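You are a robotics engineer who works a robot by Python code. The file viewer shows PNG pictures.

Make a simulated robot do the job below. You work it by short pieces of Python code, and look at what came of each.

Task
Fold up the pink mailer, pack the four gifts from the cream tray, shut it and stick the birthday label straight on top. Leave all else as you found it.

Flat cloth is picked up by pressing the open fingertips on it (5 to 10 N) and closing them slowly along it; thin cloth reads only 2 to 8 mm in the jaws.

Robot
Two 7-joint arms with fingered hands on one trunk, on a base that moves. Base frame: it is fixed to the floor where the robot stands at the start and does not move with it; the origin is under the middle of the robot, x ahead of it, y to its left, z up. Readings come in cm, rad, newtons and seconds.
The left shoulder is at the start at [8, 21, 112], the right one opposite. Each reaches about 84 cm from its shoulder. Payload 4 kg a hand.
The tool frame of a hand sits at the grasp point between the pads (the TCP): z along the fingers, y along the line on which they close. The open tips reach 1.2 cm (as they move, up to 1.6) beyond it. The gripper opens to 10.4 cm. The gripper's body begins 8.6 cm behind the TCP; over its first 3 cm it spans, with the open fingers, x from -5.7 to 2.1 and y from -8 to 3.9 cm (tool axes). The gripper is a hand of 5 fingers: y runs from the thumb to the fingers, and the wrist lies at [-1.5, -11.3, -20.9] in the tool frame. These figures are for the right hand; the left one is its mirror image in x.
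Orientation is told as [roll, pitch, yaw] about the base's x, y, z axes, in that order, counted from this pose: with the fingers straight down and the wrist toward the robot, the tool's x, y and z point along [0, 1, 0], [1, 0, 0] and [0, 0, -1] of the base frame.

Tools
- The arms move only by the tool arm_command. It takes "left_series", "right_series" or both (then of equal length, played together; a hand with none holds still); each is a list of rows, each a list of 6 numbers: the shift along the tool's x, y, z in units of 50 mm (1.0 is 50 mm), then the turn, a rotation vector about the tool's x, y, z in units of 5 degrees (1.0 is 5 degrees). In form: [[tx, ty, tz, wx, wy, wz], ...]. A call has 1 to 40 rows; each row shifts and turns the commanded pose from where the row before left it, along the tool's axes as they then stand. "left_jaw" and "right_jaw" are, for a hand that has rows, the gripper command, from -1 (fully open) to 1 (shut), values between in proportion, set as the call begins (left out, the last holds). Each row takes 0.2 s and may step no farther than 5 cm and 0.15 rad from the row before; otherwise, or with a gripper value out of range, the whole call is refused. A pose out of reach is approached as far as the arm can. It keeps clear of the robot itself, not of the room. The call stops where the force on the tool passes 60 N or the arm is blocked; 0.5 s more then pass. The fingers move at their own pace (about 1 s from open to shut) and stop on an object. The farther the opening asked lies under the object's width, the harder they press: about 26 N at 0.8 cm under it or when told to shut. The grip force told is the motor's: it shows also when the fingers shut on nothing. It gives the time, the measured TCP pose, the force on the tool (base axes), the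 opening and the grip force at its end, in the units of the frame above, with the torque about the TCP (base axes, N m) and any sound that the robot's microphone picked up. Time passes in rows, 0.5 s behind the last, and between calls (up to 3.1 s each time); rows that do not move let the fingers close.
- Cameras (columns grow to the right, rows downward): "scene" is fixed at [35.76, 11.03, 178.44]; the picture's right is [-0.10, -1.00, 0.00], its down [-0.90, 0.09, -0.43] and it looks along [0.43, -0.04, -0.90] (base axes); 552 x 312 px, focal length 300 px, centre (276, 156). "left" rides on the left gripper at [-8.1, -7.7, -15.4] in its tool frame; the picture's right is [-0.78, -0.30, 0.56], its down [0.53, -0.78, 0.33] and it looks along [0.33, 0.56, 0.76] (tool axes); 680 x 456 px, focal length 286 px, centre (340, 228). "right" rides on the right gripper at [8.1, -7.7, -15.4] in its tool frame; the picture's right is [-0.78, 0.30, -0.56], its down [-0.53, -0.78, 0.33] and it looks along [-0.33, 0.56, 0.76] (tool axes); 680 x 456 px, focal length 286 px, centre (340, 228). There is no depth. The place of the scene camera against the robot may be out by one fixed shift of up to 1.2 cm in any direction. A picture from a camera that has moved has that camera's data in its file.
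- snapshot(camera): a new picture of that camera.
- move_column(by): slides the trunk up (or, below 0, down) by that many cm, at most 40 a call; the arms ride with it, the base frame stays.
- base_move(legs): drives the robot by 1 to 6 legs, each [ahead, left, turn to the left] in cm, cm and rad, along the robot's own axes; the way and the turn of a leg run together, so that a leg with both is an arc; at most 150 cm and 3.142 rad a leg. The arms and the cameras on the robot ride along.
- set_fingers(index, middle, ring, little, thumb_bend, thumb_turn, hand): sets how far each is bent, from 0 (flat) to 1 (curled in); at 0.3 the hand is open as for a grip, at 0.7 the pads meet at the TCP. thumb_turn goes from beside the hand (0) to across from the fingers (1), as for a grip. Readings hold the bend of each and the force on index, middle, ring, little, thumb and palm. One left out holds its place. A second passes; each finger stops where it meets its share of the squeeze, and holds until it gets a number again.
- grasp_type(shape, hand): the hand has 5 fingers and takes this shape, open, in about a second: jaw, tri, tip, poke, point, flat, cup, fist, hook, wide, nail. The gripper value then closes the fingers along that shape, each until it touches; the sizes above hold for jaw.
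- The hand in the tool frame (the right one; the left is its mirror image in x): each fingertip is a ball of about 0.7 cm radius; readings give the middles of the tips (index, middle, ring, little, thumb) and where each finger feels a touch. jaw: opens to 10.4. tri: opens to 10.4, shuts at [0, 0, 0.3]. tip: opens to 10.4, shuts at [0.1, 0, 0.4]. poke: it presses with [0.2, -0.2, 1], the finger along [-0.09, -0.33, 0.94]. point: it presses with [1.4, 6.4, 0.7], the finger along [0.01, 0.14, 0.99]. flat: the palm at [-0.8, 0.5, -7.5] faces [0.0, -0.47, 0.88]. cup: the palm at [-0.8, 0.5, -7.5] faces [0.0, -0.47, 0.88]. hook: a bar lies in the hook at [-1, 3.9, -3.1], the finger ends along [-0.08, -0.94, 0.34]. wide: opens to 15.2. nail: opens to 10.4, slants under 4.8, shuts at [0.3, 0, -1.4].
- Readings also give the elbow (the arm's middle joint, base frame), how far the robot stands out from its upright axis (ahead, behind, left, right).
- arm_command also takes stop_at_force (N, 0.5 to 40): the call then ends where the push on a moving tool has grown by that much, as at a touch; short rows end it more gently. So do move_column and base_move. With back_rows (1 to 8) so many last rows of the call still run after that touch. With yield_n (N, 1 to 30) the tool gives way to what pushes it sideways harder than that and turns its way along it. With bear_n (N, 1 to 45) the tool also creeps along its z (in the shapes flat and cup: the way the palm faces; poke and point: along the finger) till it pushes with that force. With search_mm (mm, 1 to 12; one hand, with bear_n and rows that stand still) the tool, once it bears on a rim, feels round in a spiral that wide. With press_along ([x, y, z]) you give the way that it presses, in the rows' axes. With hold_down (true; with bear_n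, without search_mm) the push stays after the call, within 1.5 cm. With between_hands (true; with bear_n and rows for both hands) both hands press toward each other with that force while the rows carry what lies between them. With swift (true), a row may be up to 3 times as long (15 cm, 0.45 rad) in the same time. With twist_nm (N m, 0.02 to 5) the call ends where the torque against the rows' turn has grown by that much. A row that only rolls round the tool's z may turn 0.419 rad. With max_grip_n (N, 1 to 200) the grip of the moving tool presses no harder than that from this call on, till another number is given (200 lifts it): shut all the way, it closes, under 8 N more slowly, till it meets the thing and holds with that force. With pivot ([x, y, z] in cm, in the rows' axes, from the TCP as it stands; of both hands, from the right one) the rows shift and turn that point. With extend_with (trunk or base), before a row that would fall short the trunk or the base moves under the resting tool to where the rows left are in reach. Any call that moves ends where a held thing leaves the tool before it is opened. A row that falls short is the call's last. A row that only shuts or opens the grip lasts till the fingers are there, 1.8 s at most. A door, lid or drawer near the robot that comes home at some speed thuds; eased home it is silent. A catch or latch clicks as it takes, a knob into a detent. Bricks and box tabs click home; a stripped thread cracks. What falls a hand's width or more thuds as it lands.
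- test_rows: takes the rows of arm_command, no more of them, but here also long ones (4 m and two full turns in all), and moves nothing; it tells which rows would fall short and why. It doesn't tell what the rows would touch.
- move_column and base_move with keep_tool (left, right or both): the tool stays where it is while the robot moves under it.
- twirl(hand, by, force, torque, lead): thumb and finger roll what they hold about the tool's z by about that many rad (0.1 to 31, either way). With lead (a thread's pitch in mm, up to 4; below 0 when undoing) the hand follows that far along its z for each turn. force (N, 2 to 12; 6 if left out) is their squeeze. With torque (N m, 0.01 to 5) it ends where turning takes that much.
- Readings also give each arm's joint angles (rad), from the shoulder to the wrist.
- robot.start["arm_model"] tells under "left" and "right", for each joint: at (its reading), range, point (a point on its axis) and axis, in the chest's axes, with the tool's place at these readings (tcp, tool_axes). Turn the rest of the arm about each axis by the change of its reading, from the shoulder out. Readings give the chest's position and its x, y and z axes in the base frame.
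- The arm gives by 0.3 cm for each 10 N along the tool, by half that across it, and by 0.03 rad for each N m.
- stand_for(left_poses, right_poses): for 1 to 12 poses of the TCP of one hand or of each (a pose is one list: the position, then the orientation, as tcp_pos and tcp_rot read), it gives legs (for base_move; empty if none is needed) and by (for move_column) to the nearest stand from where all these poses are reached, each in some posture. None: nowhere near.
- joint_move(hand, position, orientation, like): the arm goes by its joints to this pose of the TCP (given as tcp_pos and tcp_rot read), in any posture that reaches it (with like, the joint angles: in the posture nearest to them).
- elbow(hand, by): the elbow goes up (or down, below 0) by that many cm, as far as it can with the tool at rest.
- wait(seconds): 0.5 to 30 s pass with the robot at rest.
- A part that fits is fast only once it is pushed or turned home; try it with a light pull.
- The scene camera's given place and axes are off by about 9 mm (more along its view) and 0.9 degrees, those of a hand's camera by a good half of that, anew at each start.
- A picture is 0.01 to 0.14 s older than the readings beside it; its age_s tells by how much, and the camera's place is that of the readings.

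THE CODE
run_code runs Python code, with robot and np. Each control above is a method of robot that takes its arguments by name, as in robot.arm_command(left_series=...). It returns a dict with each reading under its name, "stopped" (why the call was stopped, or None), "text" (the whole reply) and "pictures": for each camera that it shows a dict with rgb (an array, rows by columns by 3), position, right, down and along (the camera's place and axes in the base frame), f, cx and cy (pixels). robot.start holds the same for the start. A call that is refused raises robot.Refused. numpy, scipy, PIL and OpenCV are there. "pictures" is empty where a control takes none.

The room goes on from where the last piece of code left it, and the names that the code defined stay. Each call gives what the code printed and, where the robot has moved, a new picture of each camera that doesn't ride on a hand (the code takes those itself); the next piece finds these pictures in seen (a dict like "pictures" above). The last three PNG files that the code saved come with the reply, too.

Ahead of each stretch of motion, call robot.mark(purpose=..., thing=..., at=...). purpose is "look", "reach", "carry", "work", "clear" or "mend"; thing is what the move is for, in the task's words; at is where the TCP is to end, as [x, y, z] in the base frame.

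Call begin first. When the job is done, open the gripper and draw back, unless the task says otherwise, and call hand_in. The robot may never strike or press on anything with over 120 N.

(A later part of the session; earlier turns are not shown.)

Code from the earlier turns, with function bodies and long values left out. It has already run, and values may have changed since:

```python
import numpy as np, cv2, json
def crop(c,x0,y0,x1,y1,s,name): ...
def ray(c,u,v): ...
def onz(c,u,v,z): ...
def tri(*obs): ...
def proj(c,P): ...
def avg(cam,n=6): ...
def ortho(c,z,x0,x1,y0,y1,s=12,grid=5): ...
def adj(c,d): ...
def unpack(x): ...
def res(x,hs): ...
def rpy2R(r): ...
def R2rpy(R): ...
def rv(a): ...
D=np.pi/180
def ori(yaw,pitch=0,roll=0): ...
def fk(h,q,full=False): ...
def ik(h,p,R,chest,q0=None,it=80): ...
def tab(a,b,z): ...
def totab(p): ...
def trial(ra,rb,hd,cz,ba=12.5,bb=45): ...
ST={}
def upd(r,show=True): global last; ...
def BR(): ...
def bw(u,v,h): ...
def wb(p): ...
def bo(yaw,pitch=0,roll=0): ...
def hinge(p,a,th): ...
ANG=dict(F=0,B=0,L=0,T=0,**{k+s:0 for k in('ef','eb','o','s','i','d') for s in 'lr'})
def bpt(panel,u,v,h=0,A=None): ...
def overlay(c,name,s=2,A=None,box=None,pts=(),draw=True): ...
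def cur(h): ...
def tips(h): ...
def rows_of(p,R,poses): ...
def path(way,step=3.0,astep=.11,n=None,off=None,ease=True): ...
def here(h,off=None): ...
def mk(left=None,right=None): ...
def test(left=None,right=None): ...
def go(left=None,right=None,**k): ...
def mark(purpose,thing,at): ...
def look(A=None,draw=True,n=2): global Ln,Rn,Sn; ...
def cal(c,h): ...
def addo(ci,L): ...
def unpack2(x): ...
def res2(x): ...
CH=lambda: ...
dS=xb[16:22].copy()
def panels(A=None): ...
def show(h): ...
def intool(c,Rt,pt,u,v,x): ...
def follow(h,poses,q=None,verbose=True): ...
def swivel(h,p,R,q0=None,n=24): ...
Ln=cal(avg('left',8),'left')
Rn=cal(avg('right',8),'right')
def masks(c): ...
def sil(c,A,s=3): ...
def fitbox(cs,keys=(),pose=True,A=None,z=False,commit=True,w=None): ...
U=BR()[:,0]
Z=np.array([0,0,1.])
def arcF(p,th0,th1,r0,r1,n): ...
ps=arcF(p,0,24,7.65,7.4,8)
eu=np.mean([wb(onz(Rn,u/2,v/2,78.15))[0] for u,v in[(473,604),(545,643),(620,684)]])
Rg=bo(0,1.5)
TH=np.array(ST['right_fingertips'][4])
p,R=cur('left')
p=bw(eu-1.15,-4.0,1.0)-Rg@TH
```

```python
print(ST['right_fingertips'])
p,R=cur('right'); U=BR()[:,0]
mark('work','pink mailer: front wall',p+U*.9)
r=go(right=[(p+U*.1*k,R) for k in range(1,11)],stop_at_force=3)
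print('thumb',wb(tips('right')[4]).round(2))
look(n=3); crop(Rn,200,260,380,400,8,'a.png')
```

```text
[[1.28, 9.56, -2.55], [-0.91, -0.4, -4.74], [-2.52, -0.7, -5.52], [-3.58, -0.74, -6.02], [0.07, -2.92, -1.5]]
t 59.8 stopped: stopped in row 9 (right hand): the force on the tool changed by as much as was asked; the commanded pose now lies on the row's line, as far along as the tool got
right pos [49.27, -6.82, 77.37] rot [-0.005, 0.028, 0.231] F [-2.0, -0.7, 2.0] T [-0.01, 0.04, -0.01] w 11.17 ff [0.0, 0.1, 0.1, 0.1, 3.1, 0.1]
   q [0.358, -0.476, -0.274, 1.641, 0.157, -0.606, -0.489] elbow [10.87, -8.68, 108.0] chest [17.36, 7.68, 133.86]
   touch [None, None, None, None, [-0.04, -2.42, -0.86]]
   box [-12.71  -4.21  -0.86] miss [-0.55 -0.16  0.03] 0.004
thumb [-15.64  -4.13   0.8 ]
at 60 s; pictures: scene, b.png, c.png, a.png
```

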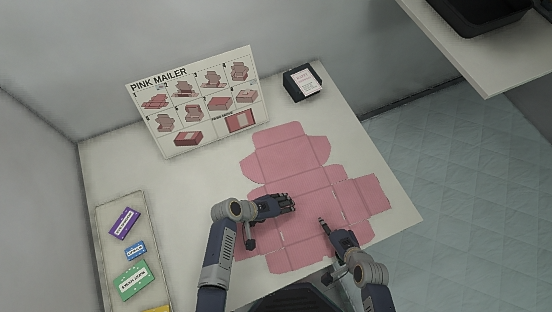

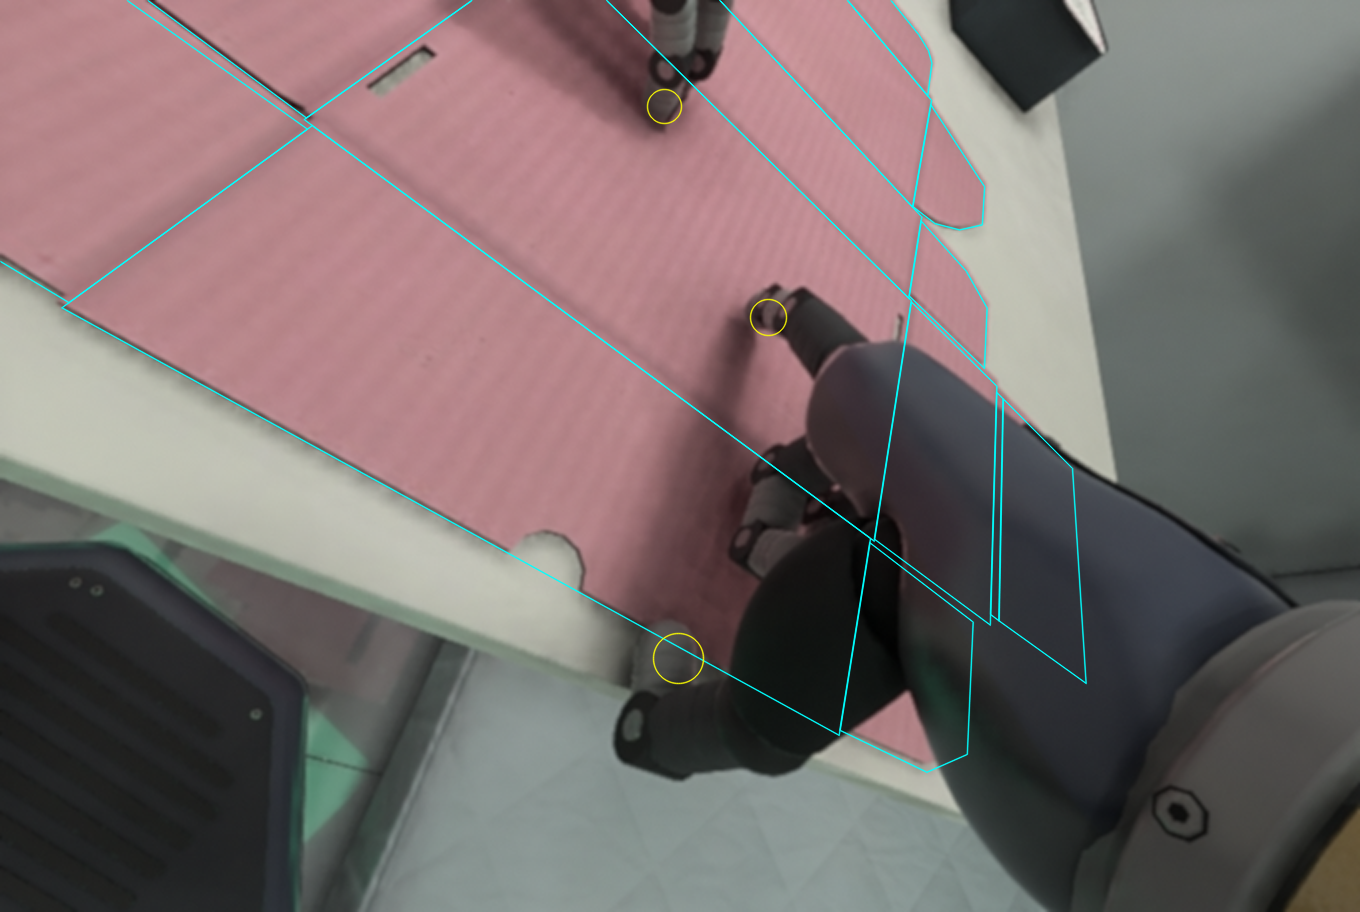

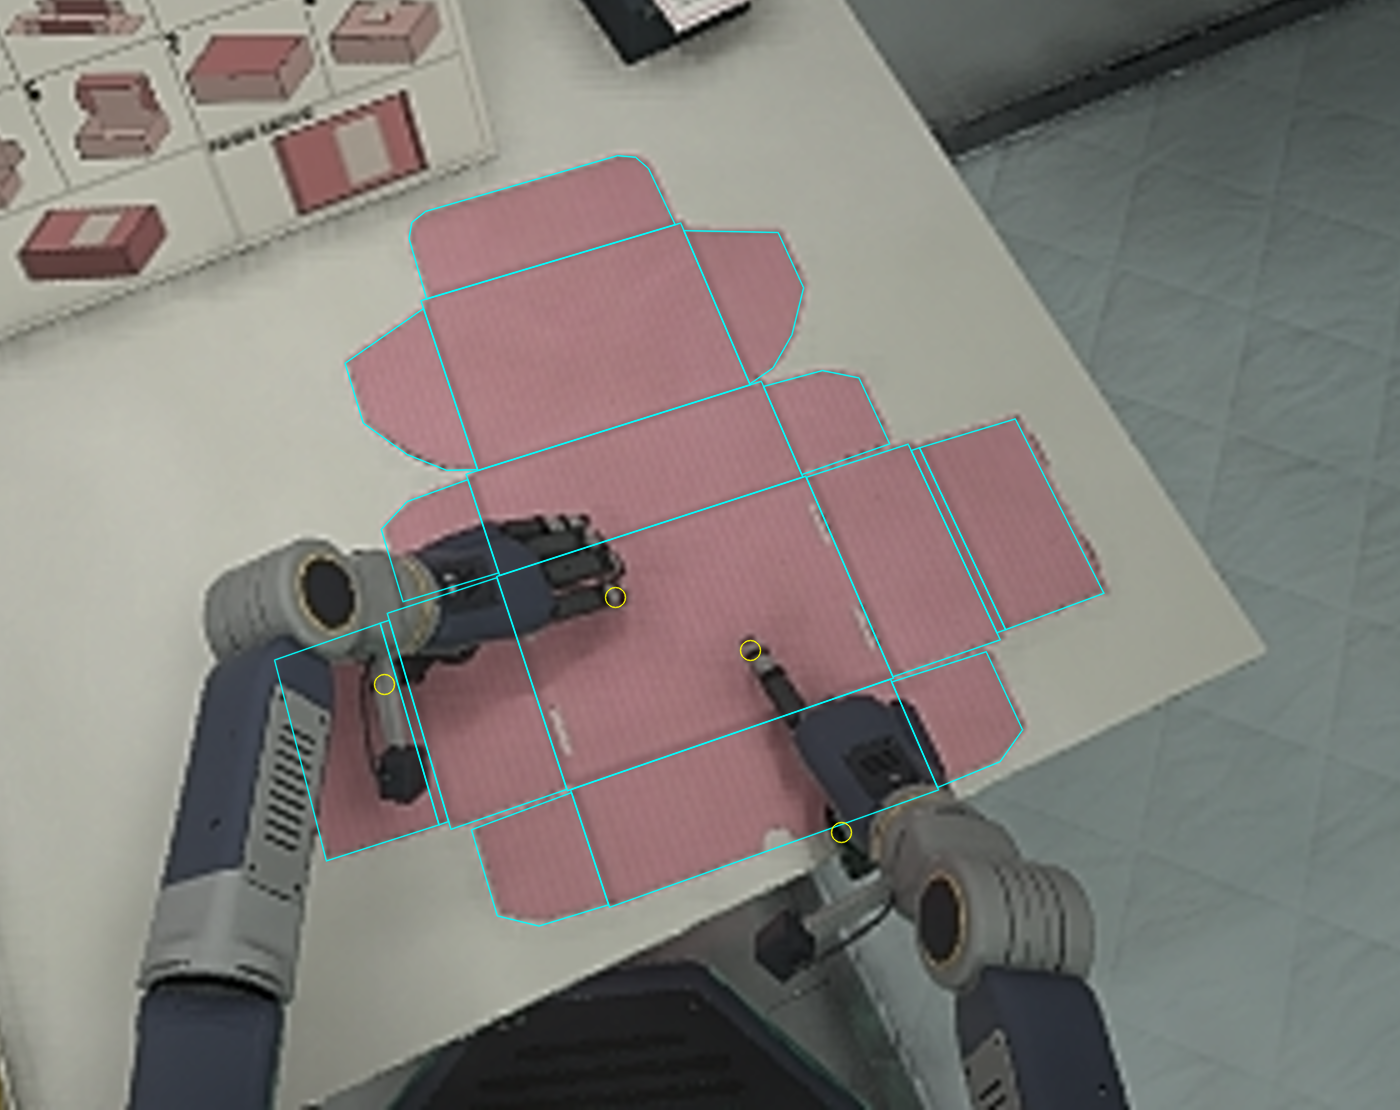

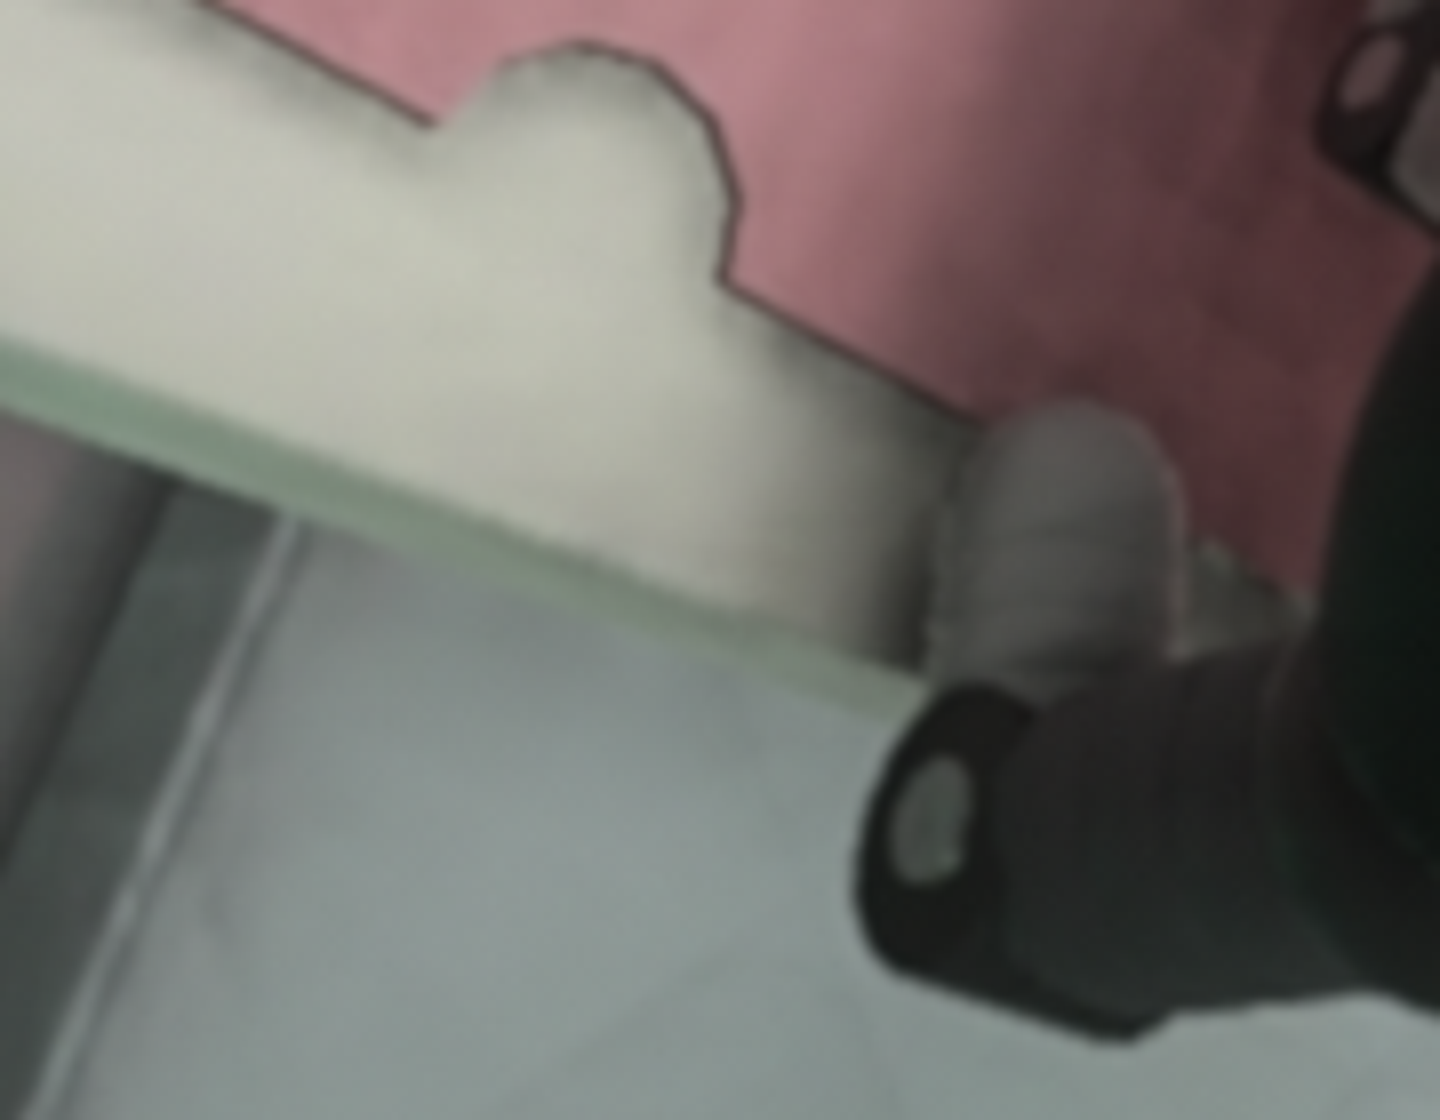

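```python
p,R=cur('right'); Rg=R
ps=[(p+U*.15,R),(p+U*.3,R)]+arcF(p+U*.3,0,15,7.6,7.35,7)
mark('work','pink mailer: front wall',ps[-1][0])
r=go(right=ps); print(ST['right_fingertips'][4])
look(n=3,A=dict(F=15))
```

```text
t 62.1 stopped: None
right pos [50.15, -6.47, 79.14] rot [-0.005, 0.031, 0.23] F [0.8, 0.5, 0.4] T [-0.01, 0.01, 0.0] w 11.11 ff [0.0, 0.1, 0.0, 0.0, 0.0, 0.1]
   q [0.375, -0.471, -0.304, 1.698, 0.12, -0.668, -0.449] elbow [11.17, -8.21, 108.22] chest [17.44, 7.7, 133.85]
   box [-11.77  -4.07   0.91] miss [ 0.1   0.17 -0.13] 0.003
[0.07, -2.92, -1.44]
at 62 s; pictures: scene, a.png, b.png, c.png
```

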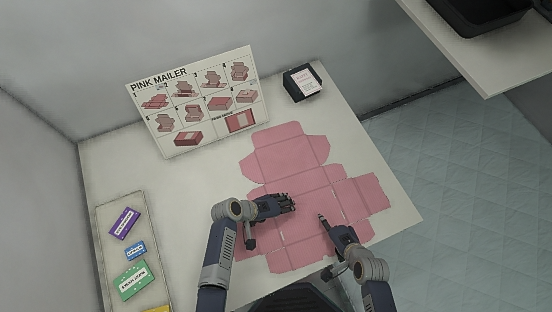

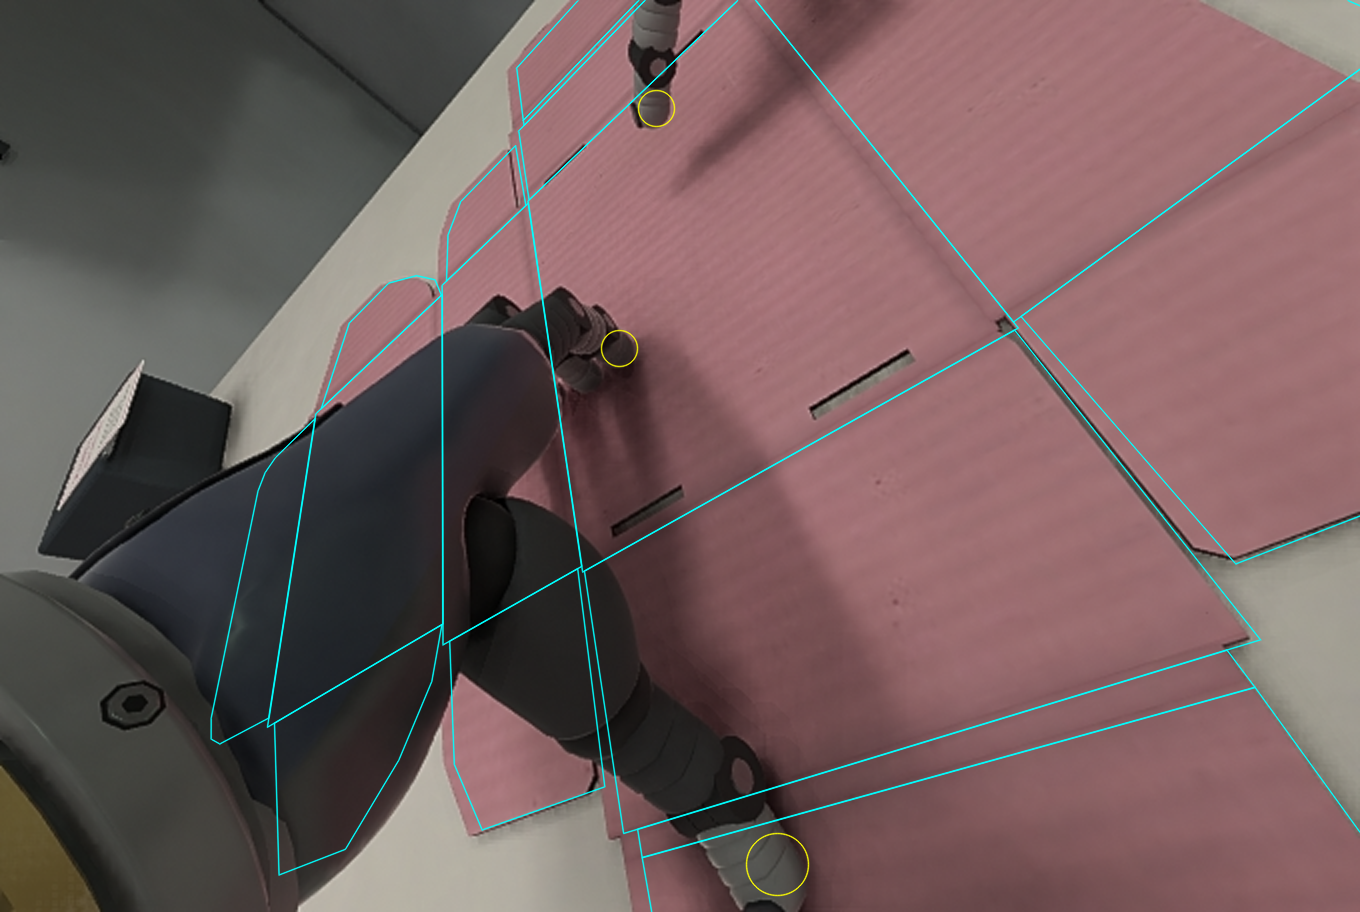

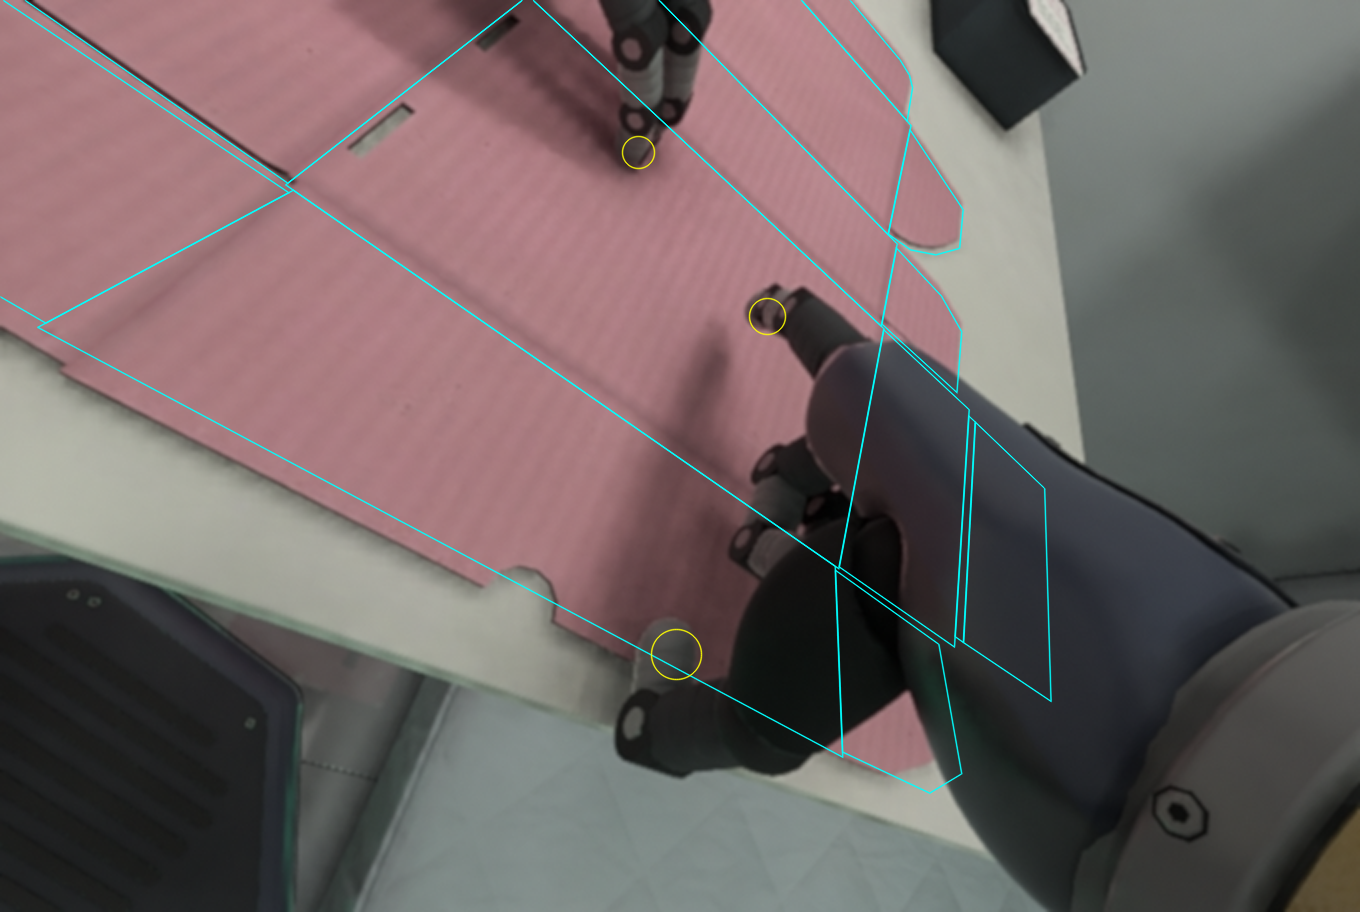

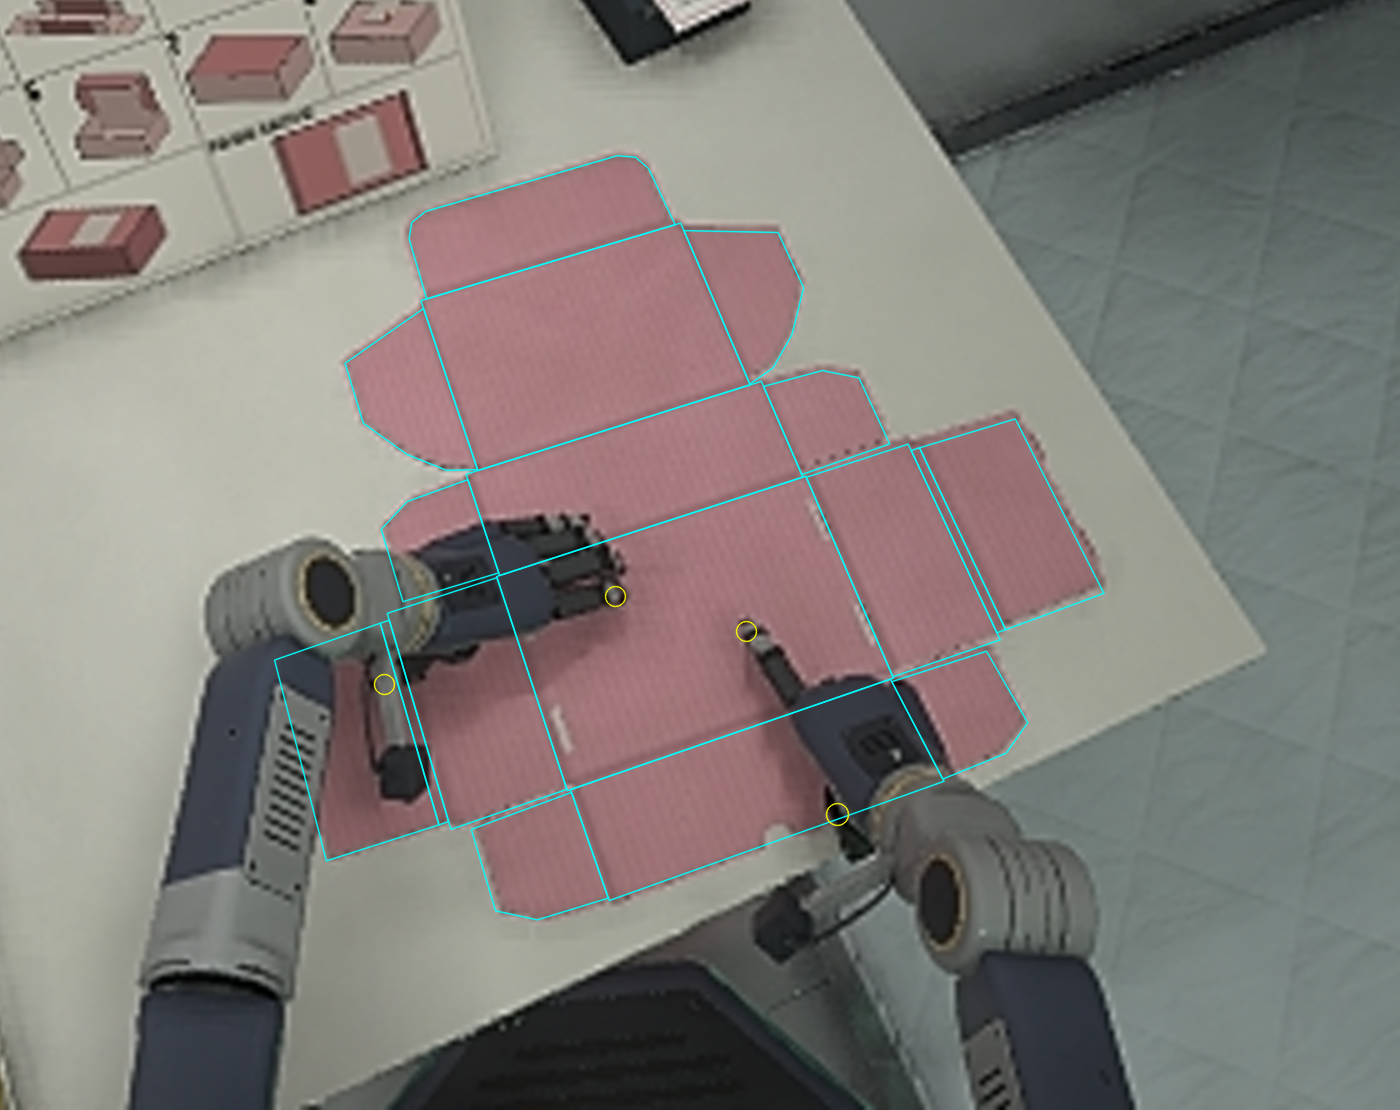

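```python
Ln=cal(avg('left',6),'left'); Rn=cal(avg('right',8),'right'); Sn=adj(avg('scene',8),dS)
fitbox([Rn,Sn,Ln],w=[1,2,.5],keys=['F','efl'])
overlay(Ln,'a.png',5,box=(440,0,680,340),A=dict(F=0,efl=0)); overlay(Rn,'b.png',4,box=(0,0,400,400),A=dict(F=0,efl=0))
crop(Rn,0,150,340,380,4,'c.png')
```

```text
cost 13772 -> 10952 c [60.95  0.24 78.23] yaw 0.240 {'F': np.float64(1.4), 'efl': np.float64(1.8)}
at 62 s; pictures: a.png, b.png, c.png
```

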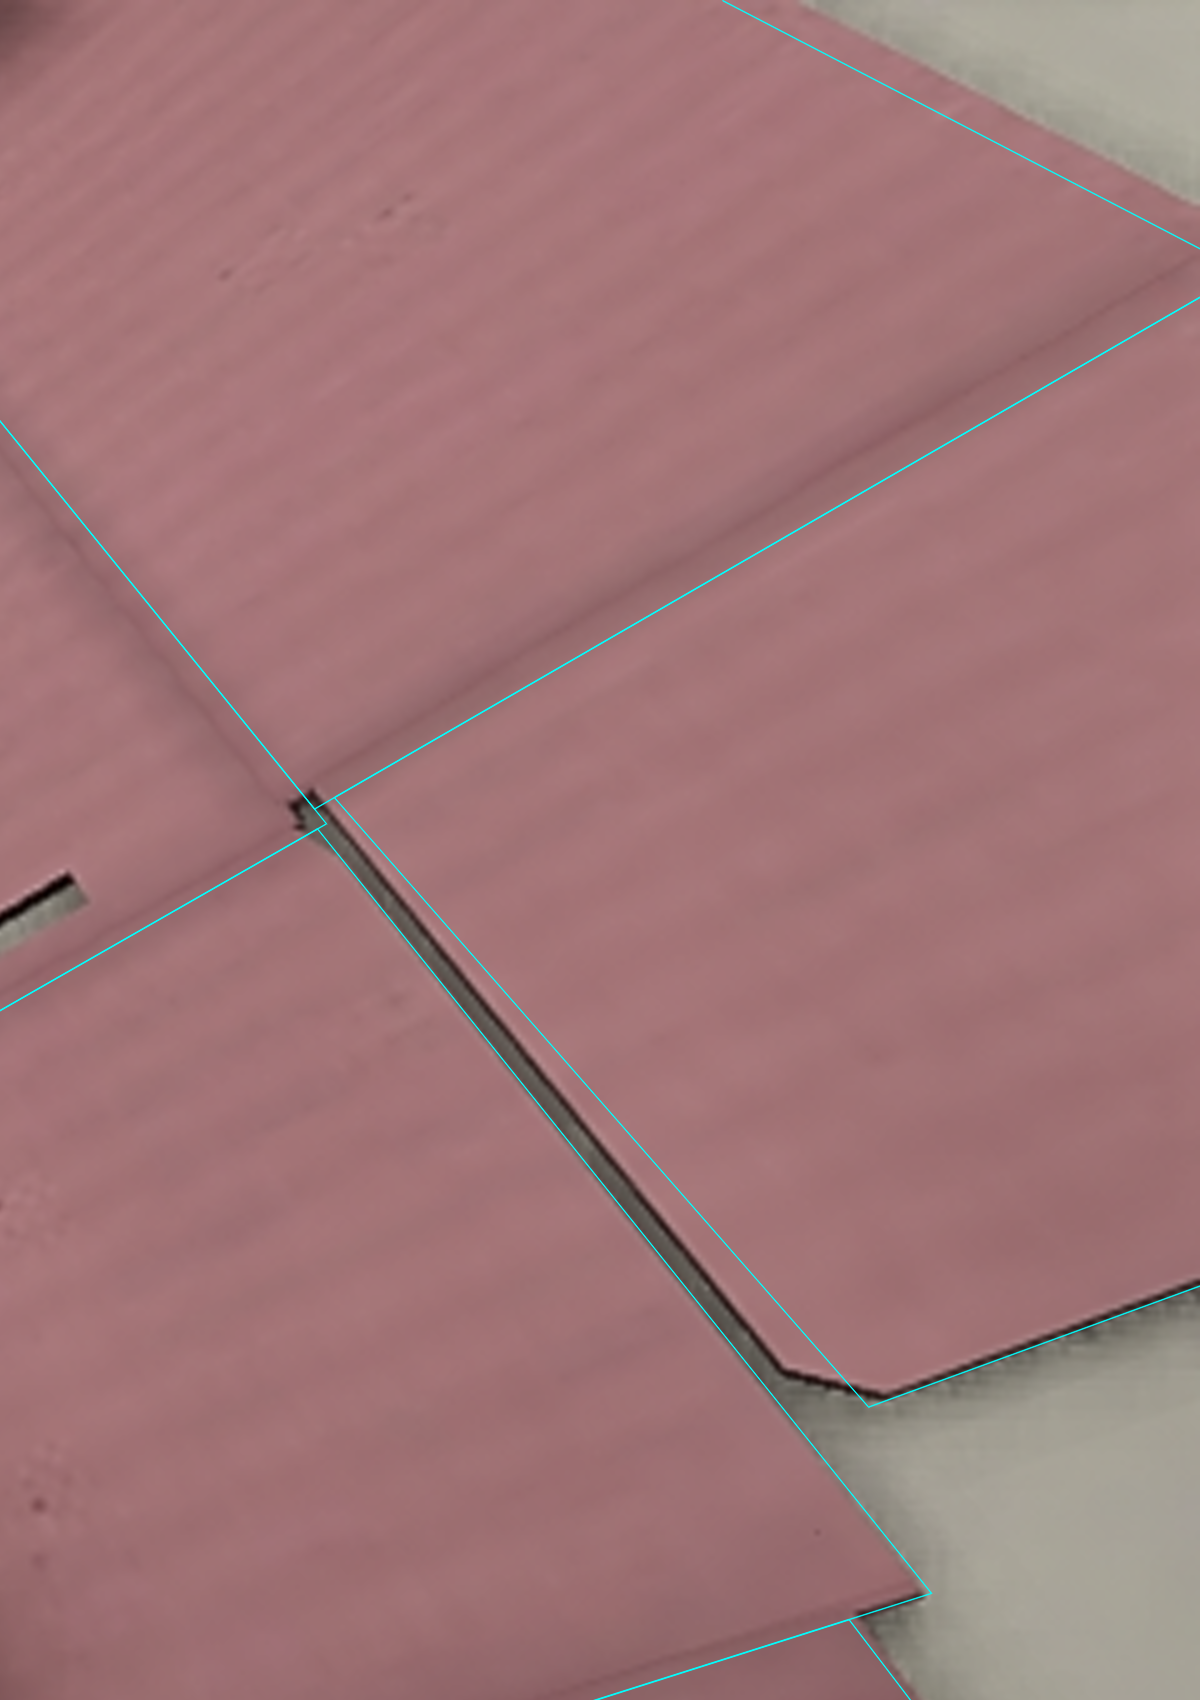

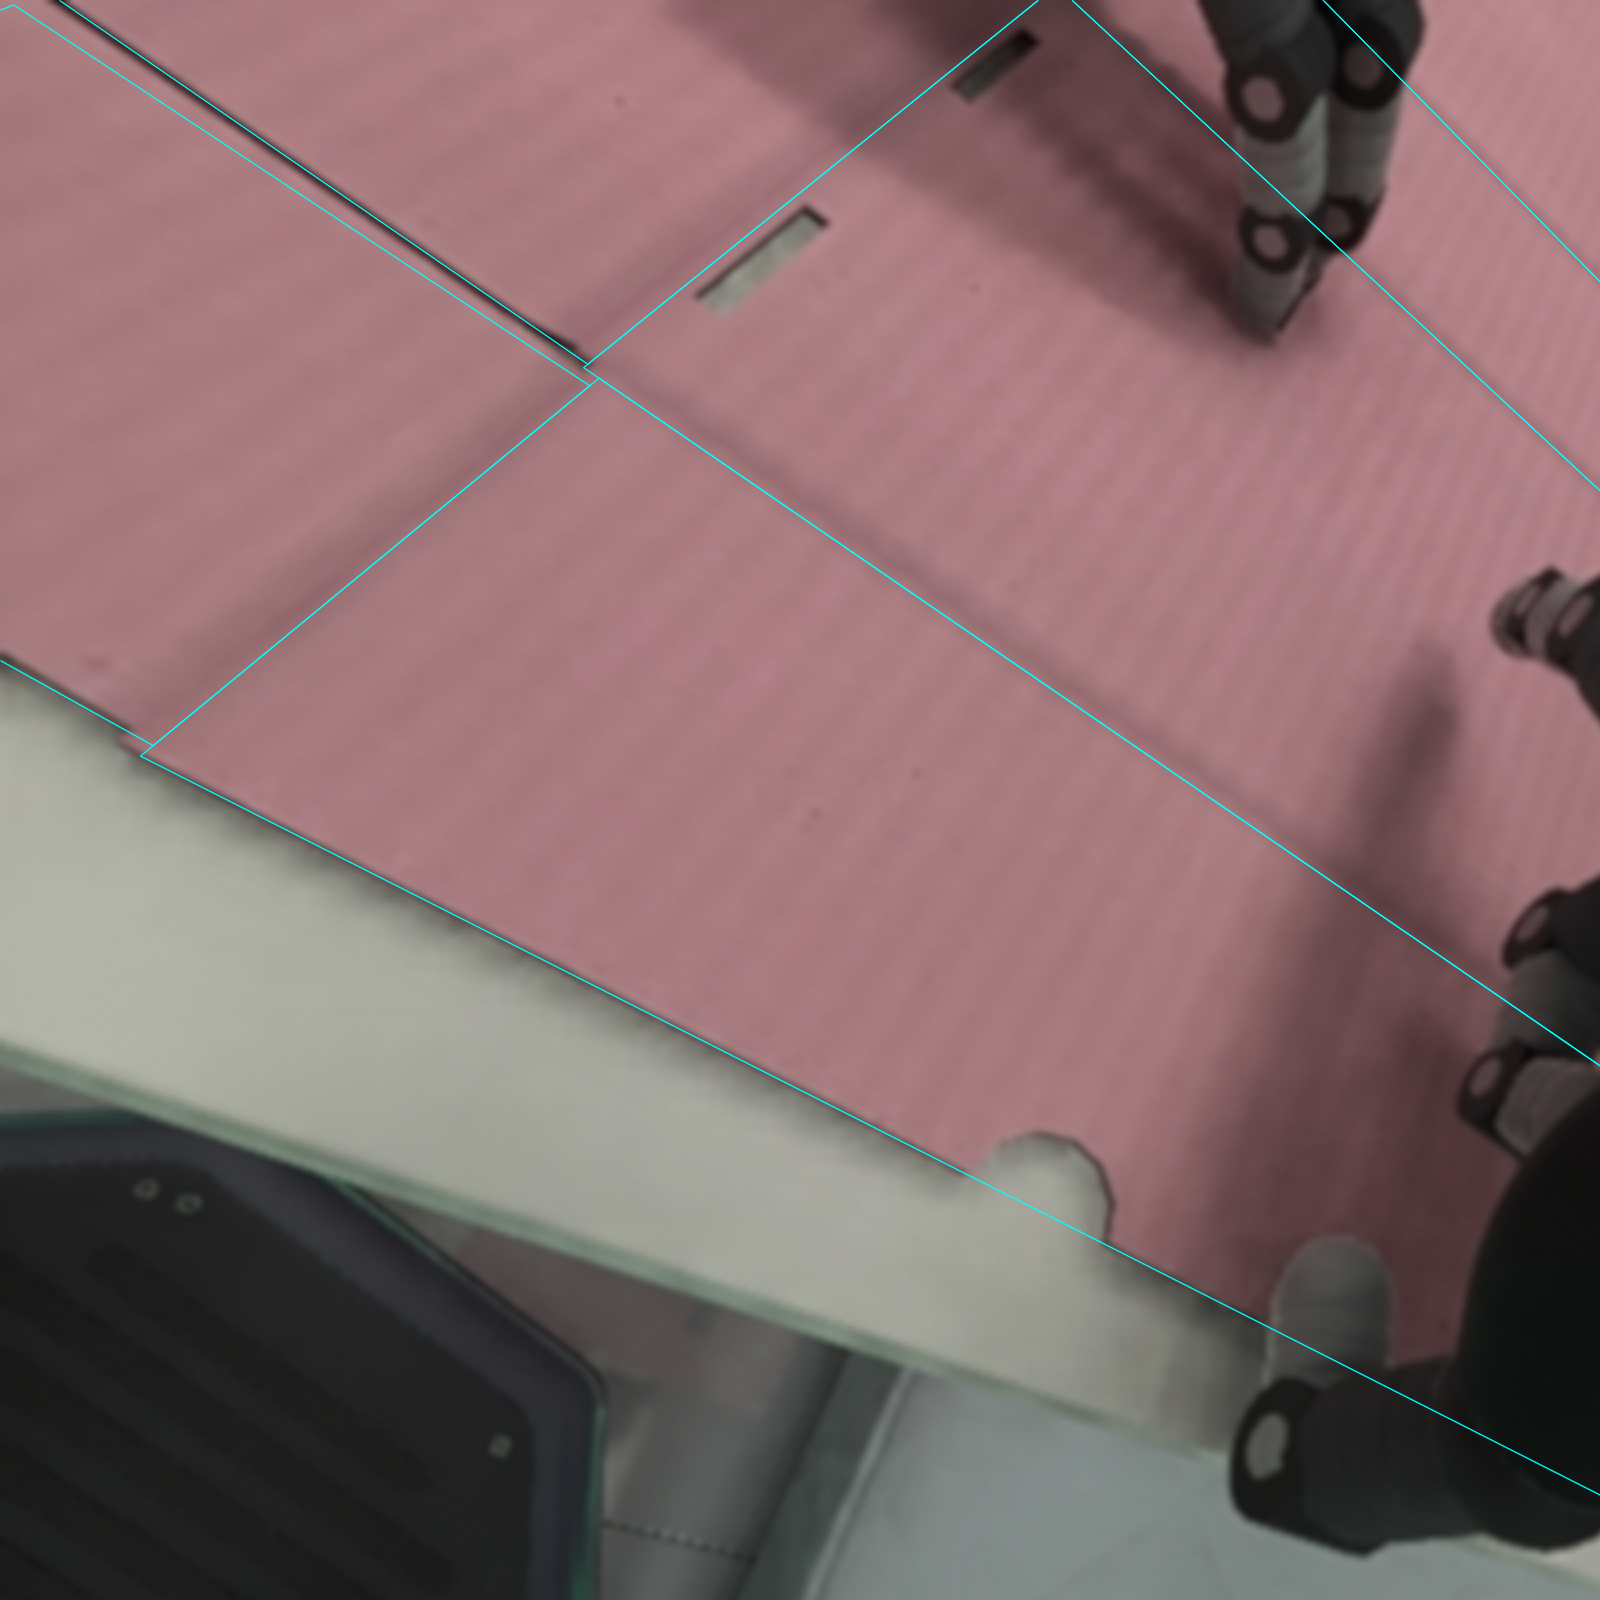

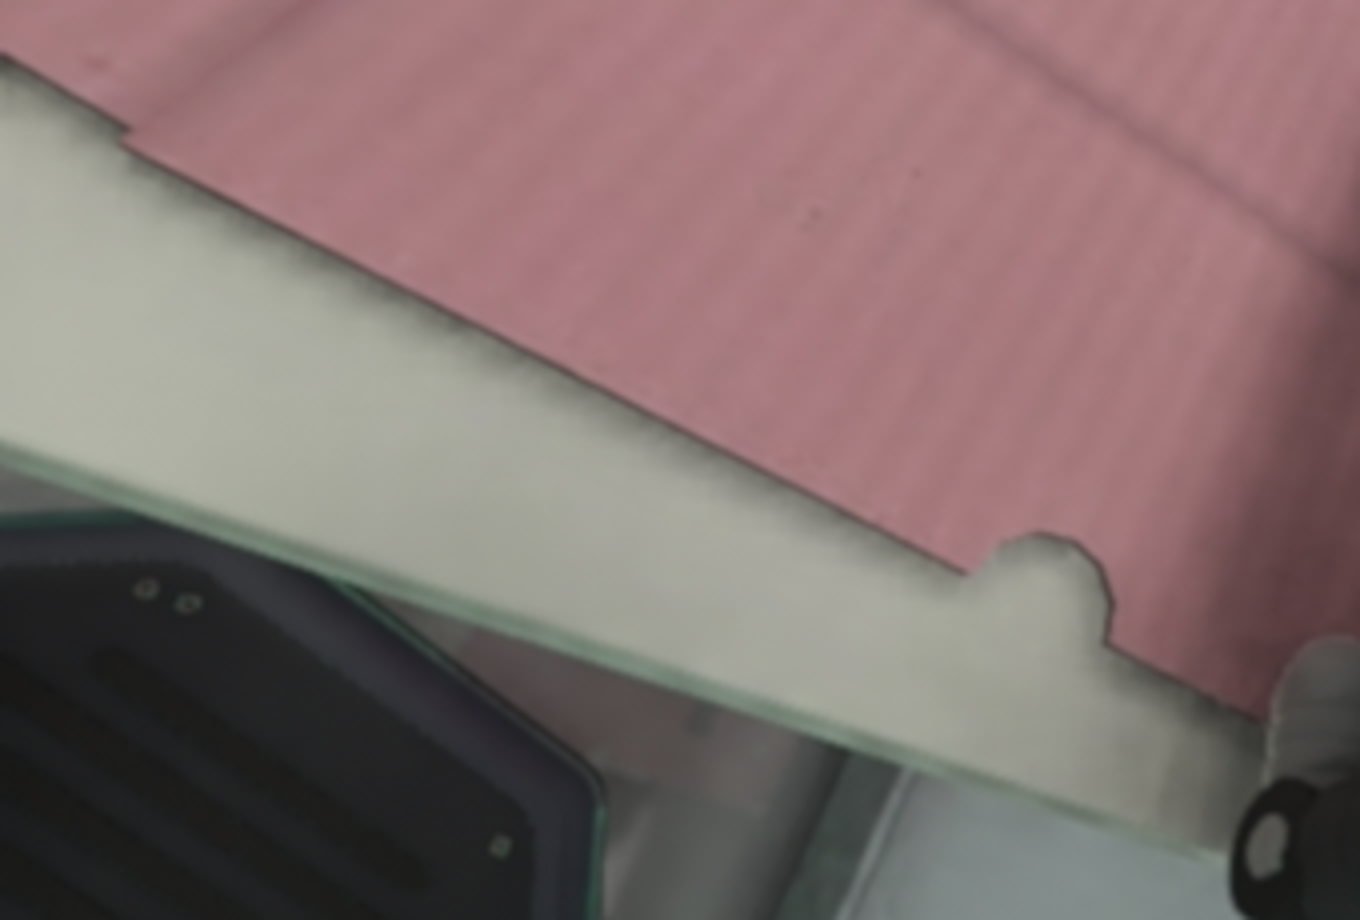

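```python
ANG['F']=2;ANG['efl']=0
IX=np.array([1.2,9.58,-2.55]); RP=bo(-5,20)
pr=path([here('right',IX),(bw(3,-12,6),bo(-2,10)),(bw(8.8,-23.5,3),RP),(bw(8.8,-23.5,1.2),RP)],off=IX,step=2.5)
p,R=cur('left'); pl=path([(p,R),(p+[0,0,1.6],R)],n=4)
o=follow('right',pr); test(pl,pr)
mark('mend','pink mailer',pr[-1][0])
r=go(pl,pr)
p=pr[-1][0]
r=go(right=[(p-[0,0,.12*k],RP) for k in range(1,11)],stop_at_force=2)
print('index',wb(tips('right')[0]).round(2))
look()
```

```text
right min margin 0.72 joint 2 at row 0; maxerr 0.0 end q [ 0.46  0.37 -0.23  1.09  0.21 -1.19 -0.44] elbow [ 33. -18. 105.] elbow zmin 104 bmax 40
every row is in reach
left fingertips at the last pose, as now bent (base frame): [[62.7, 5.1, 79.9], [64.3, 5.4, 79.7], [66.0, 5.9, 80.1], [67.5, 7.1, 82.1], [58.4, 21.1, 80.0]]
right fingertips at the last pose, as now bent (base frame): [[75.1, -20.5, 79.4], [66.8, -23.9, 84.8], [67.1, -25.5, 85.7], [67.3, -26.6, 86.3], [63.3, -23.5, 82.7]]
t 65.4 stopped: None
left pos [60.96, 12.96, 78.37] rot [0.003, -0.003, -1.276] F [0.1, 0.1, 0.4] T [0.02, 0.01, -0.01] w 15.18 ff [0.0, 0.0, 0.0, 0.0, 0.0, 0.0]
   q [0.038, 0.197, -0.206, 1.155, 0.689, -1.119, -1.344] elbow [29.51, 29.27, 104.1] chest [17.75, 7.59, 133.89]
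   box [ 3.04 12.35  0.14] miss [-0.1  -0.14 -0.71] 0.022
right pos [65.48, -23.11, 80.26] rot [0.002, 0.347, 0.16] F [0.6, -0.2, 0.4] T [0.03, 0.0, 0.01] w 11.11 ff [0.1, 0.0, 0.0, 0.0, 0.1, 0.0]
   q [0.443, 0.356, -0.201, 1.117, 0.202, -1.196, -0.452] elbow [32.97, -17.49, 105.21] chest [17.75, 7.59, 133.89]
   box [ -1.16 -23.76   2.03] miss [-0.03  0.07 -0.05] 0.007
t 67.8 stopped: stopped in row 9 (right hand): the force on the tool changed by as much as was asked; the commanded pose now lies on the row's line, as far along as the tool got
right pos [65.58, -23.23, 79.52] rot [0.006, 0.343, 0.152] F [0.3, 0.1, 0.1] T [0.02, 0.01, 0.02] w 11.26 ff [0.0, 0.0, 0.0, 0.1, 0.0, 0.0]
   q [0.445, 0.358, -0.195, 1.087, 0.206, -1.166, -0.457] elbow [33.27, -17.44, 104.9] chest [17.76, 7.59, 133.89]
   box [ -1.09 -23.9    1.29] miss [ 0.07 -0.05  0.41] 0.009
index [  9.2  -23.66   0.57]
at 68 s; pictures: scene, a.png, b.png, c.png
```

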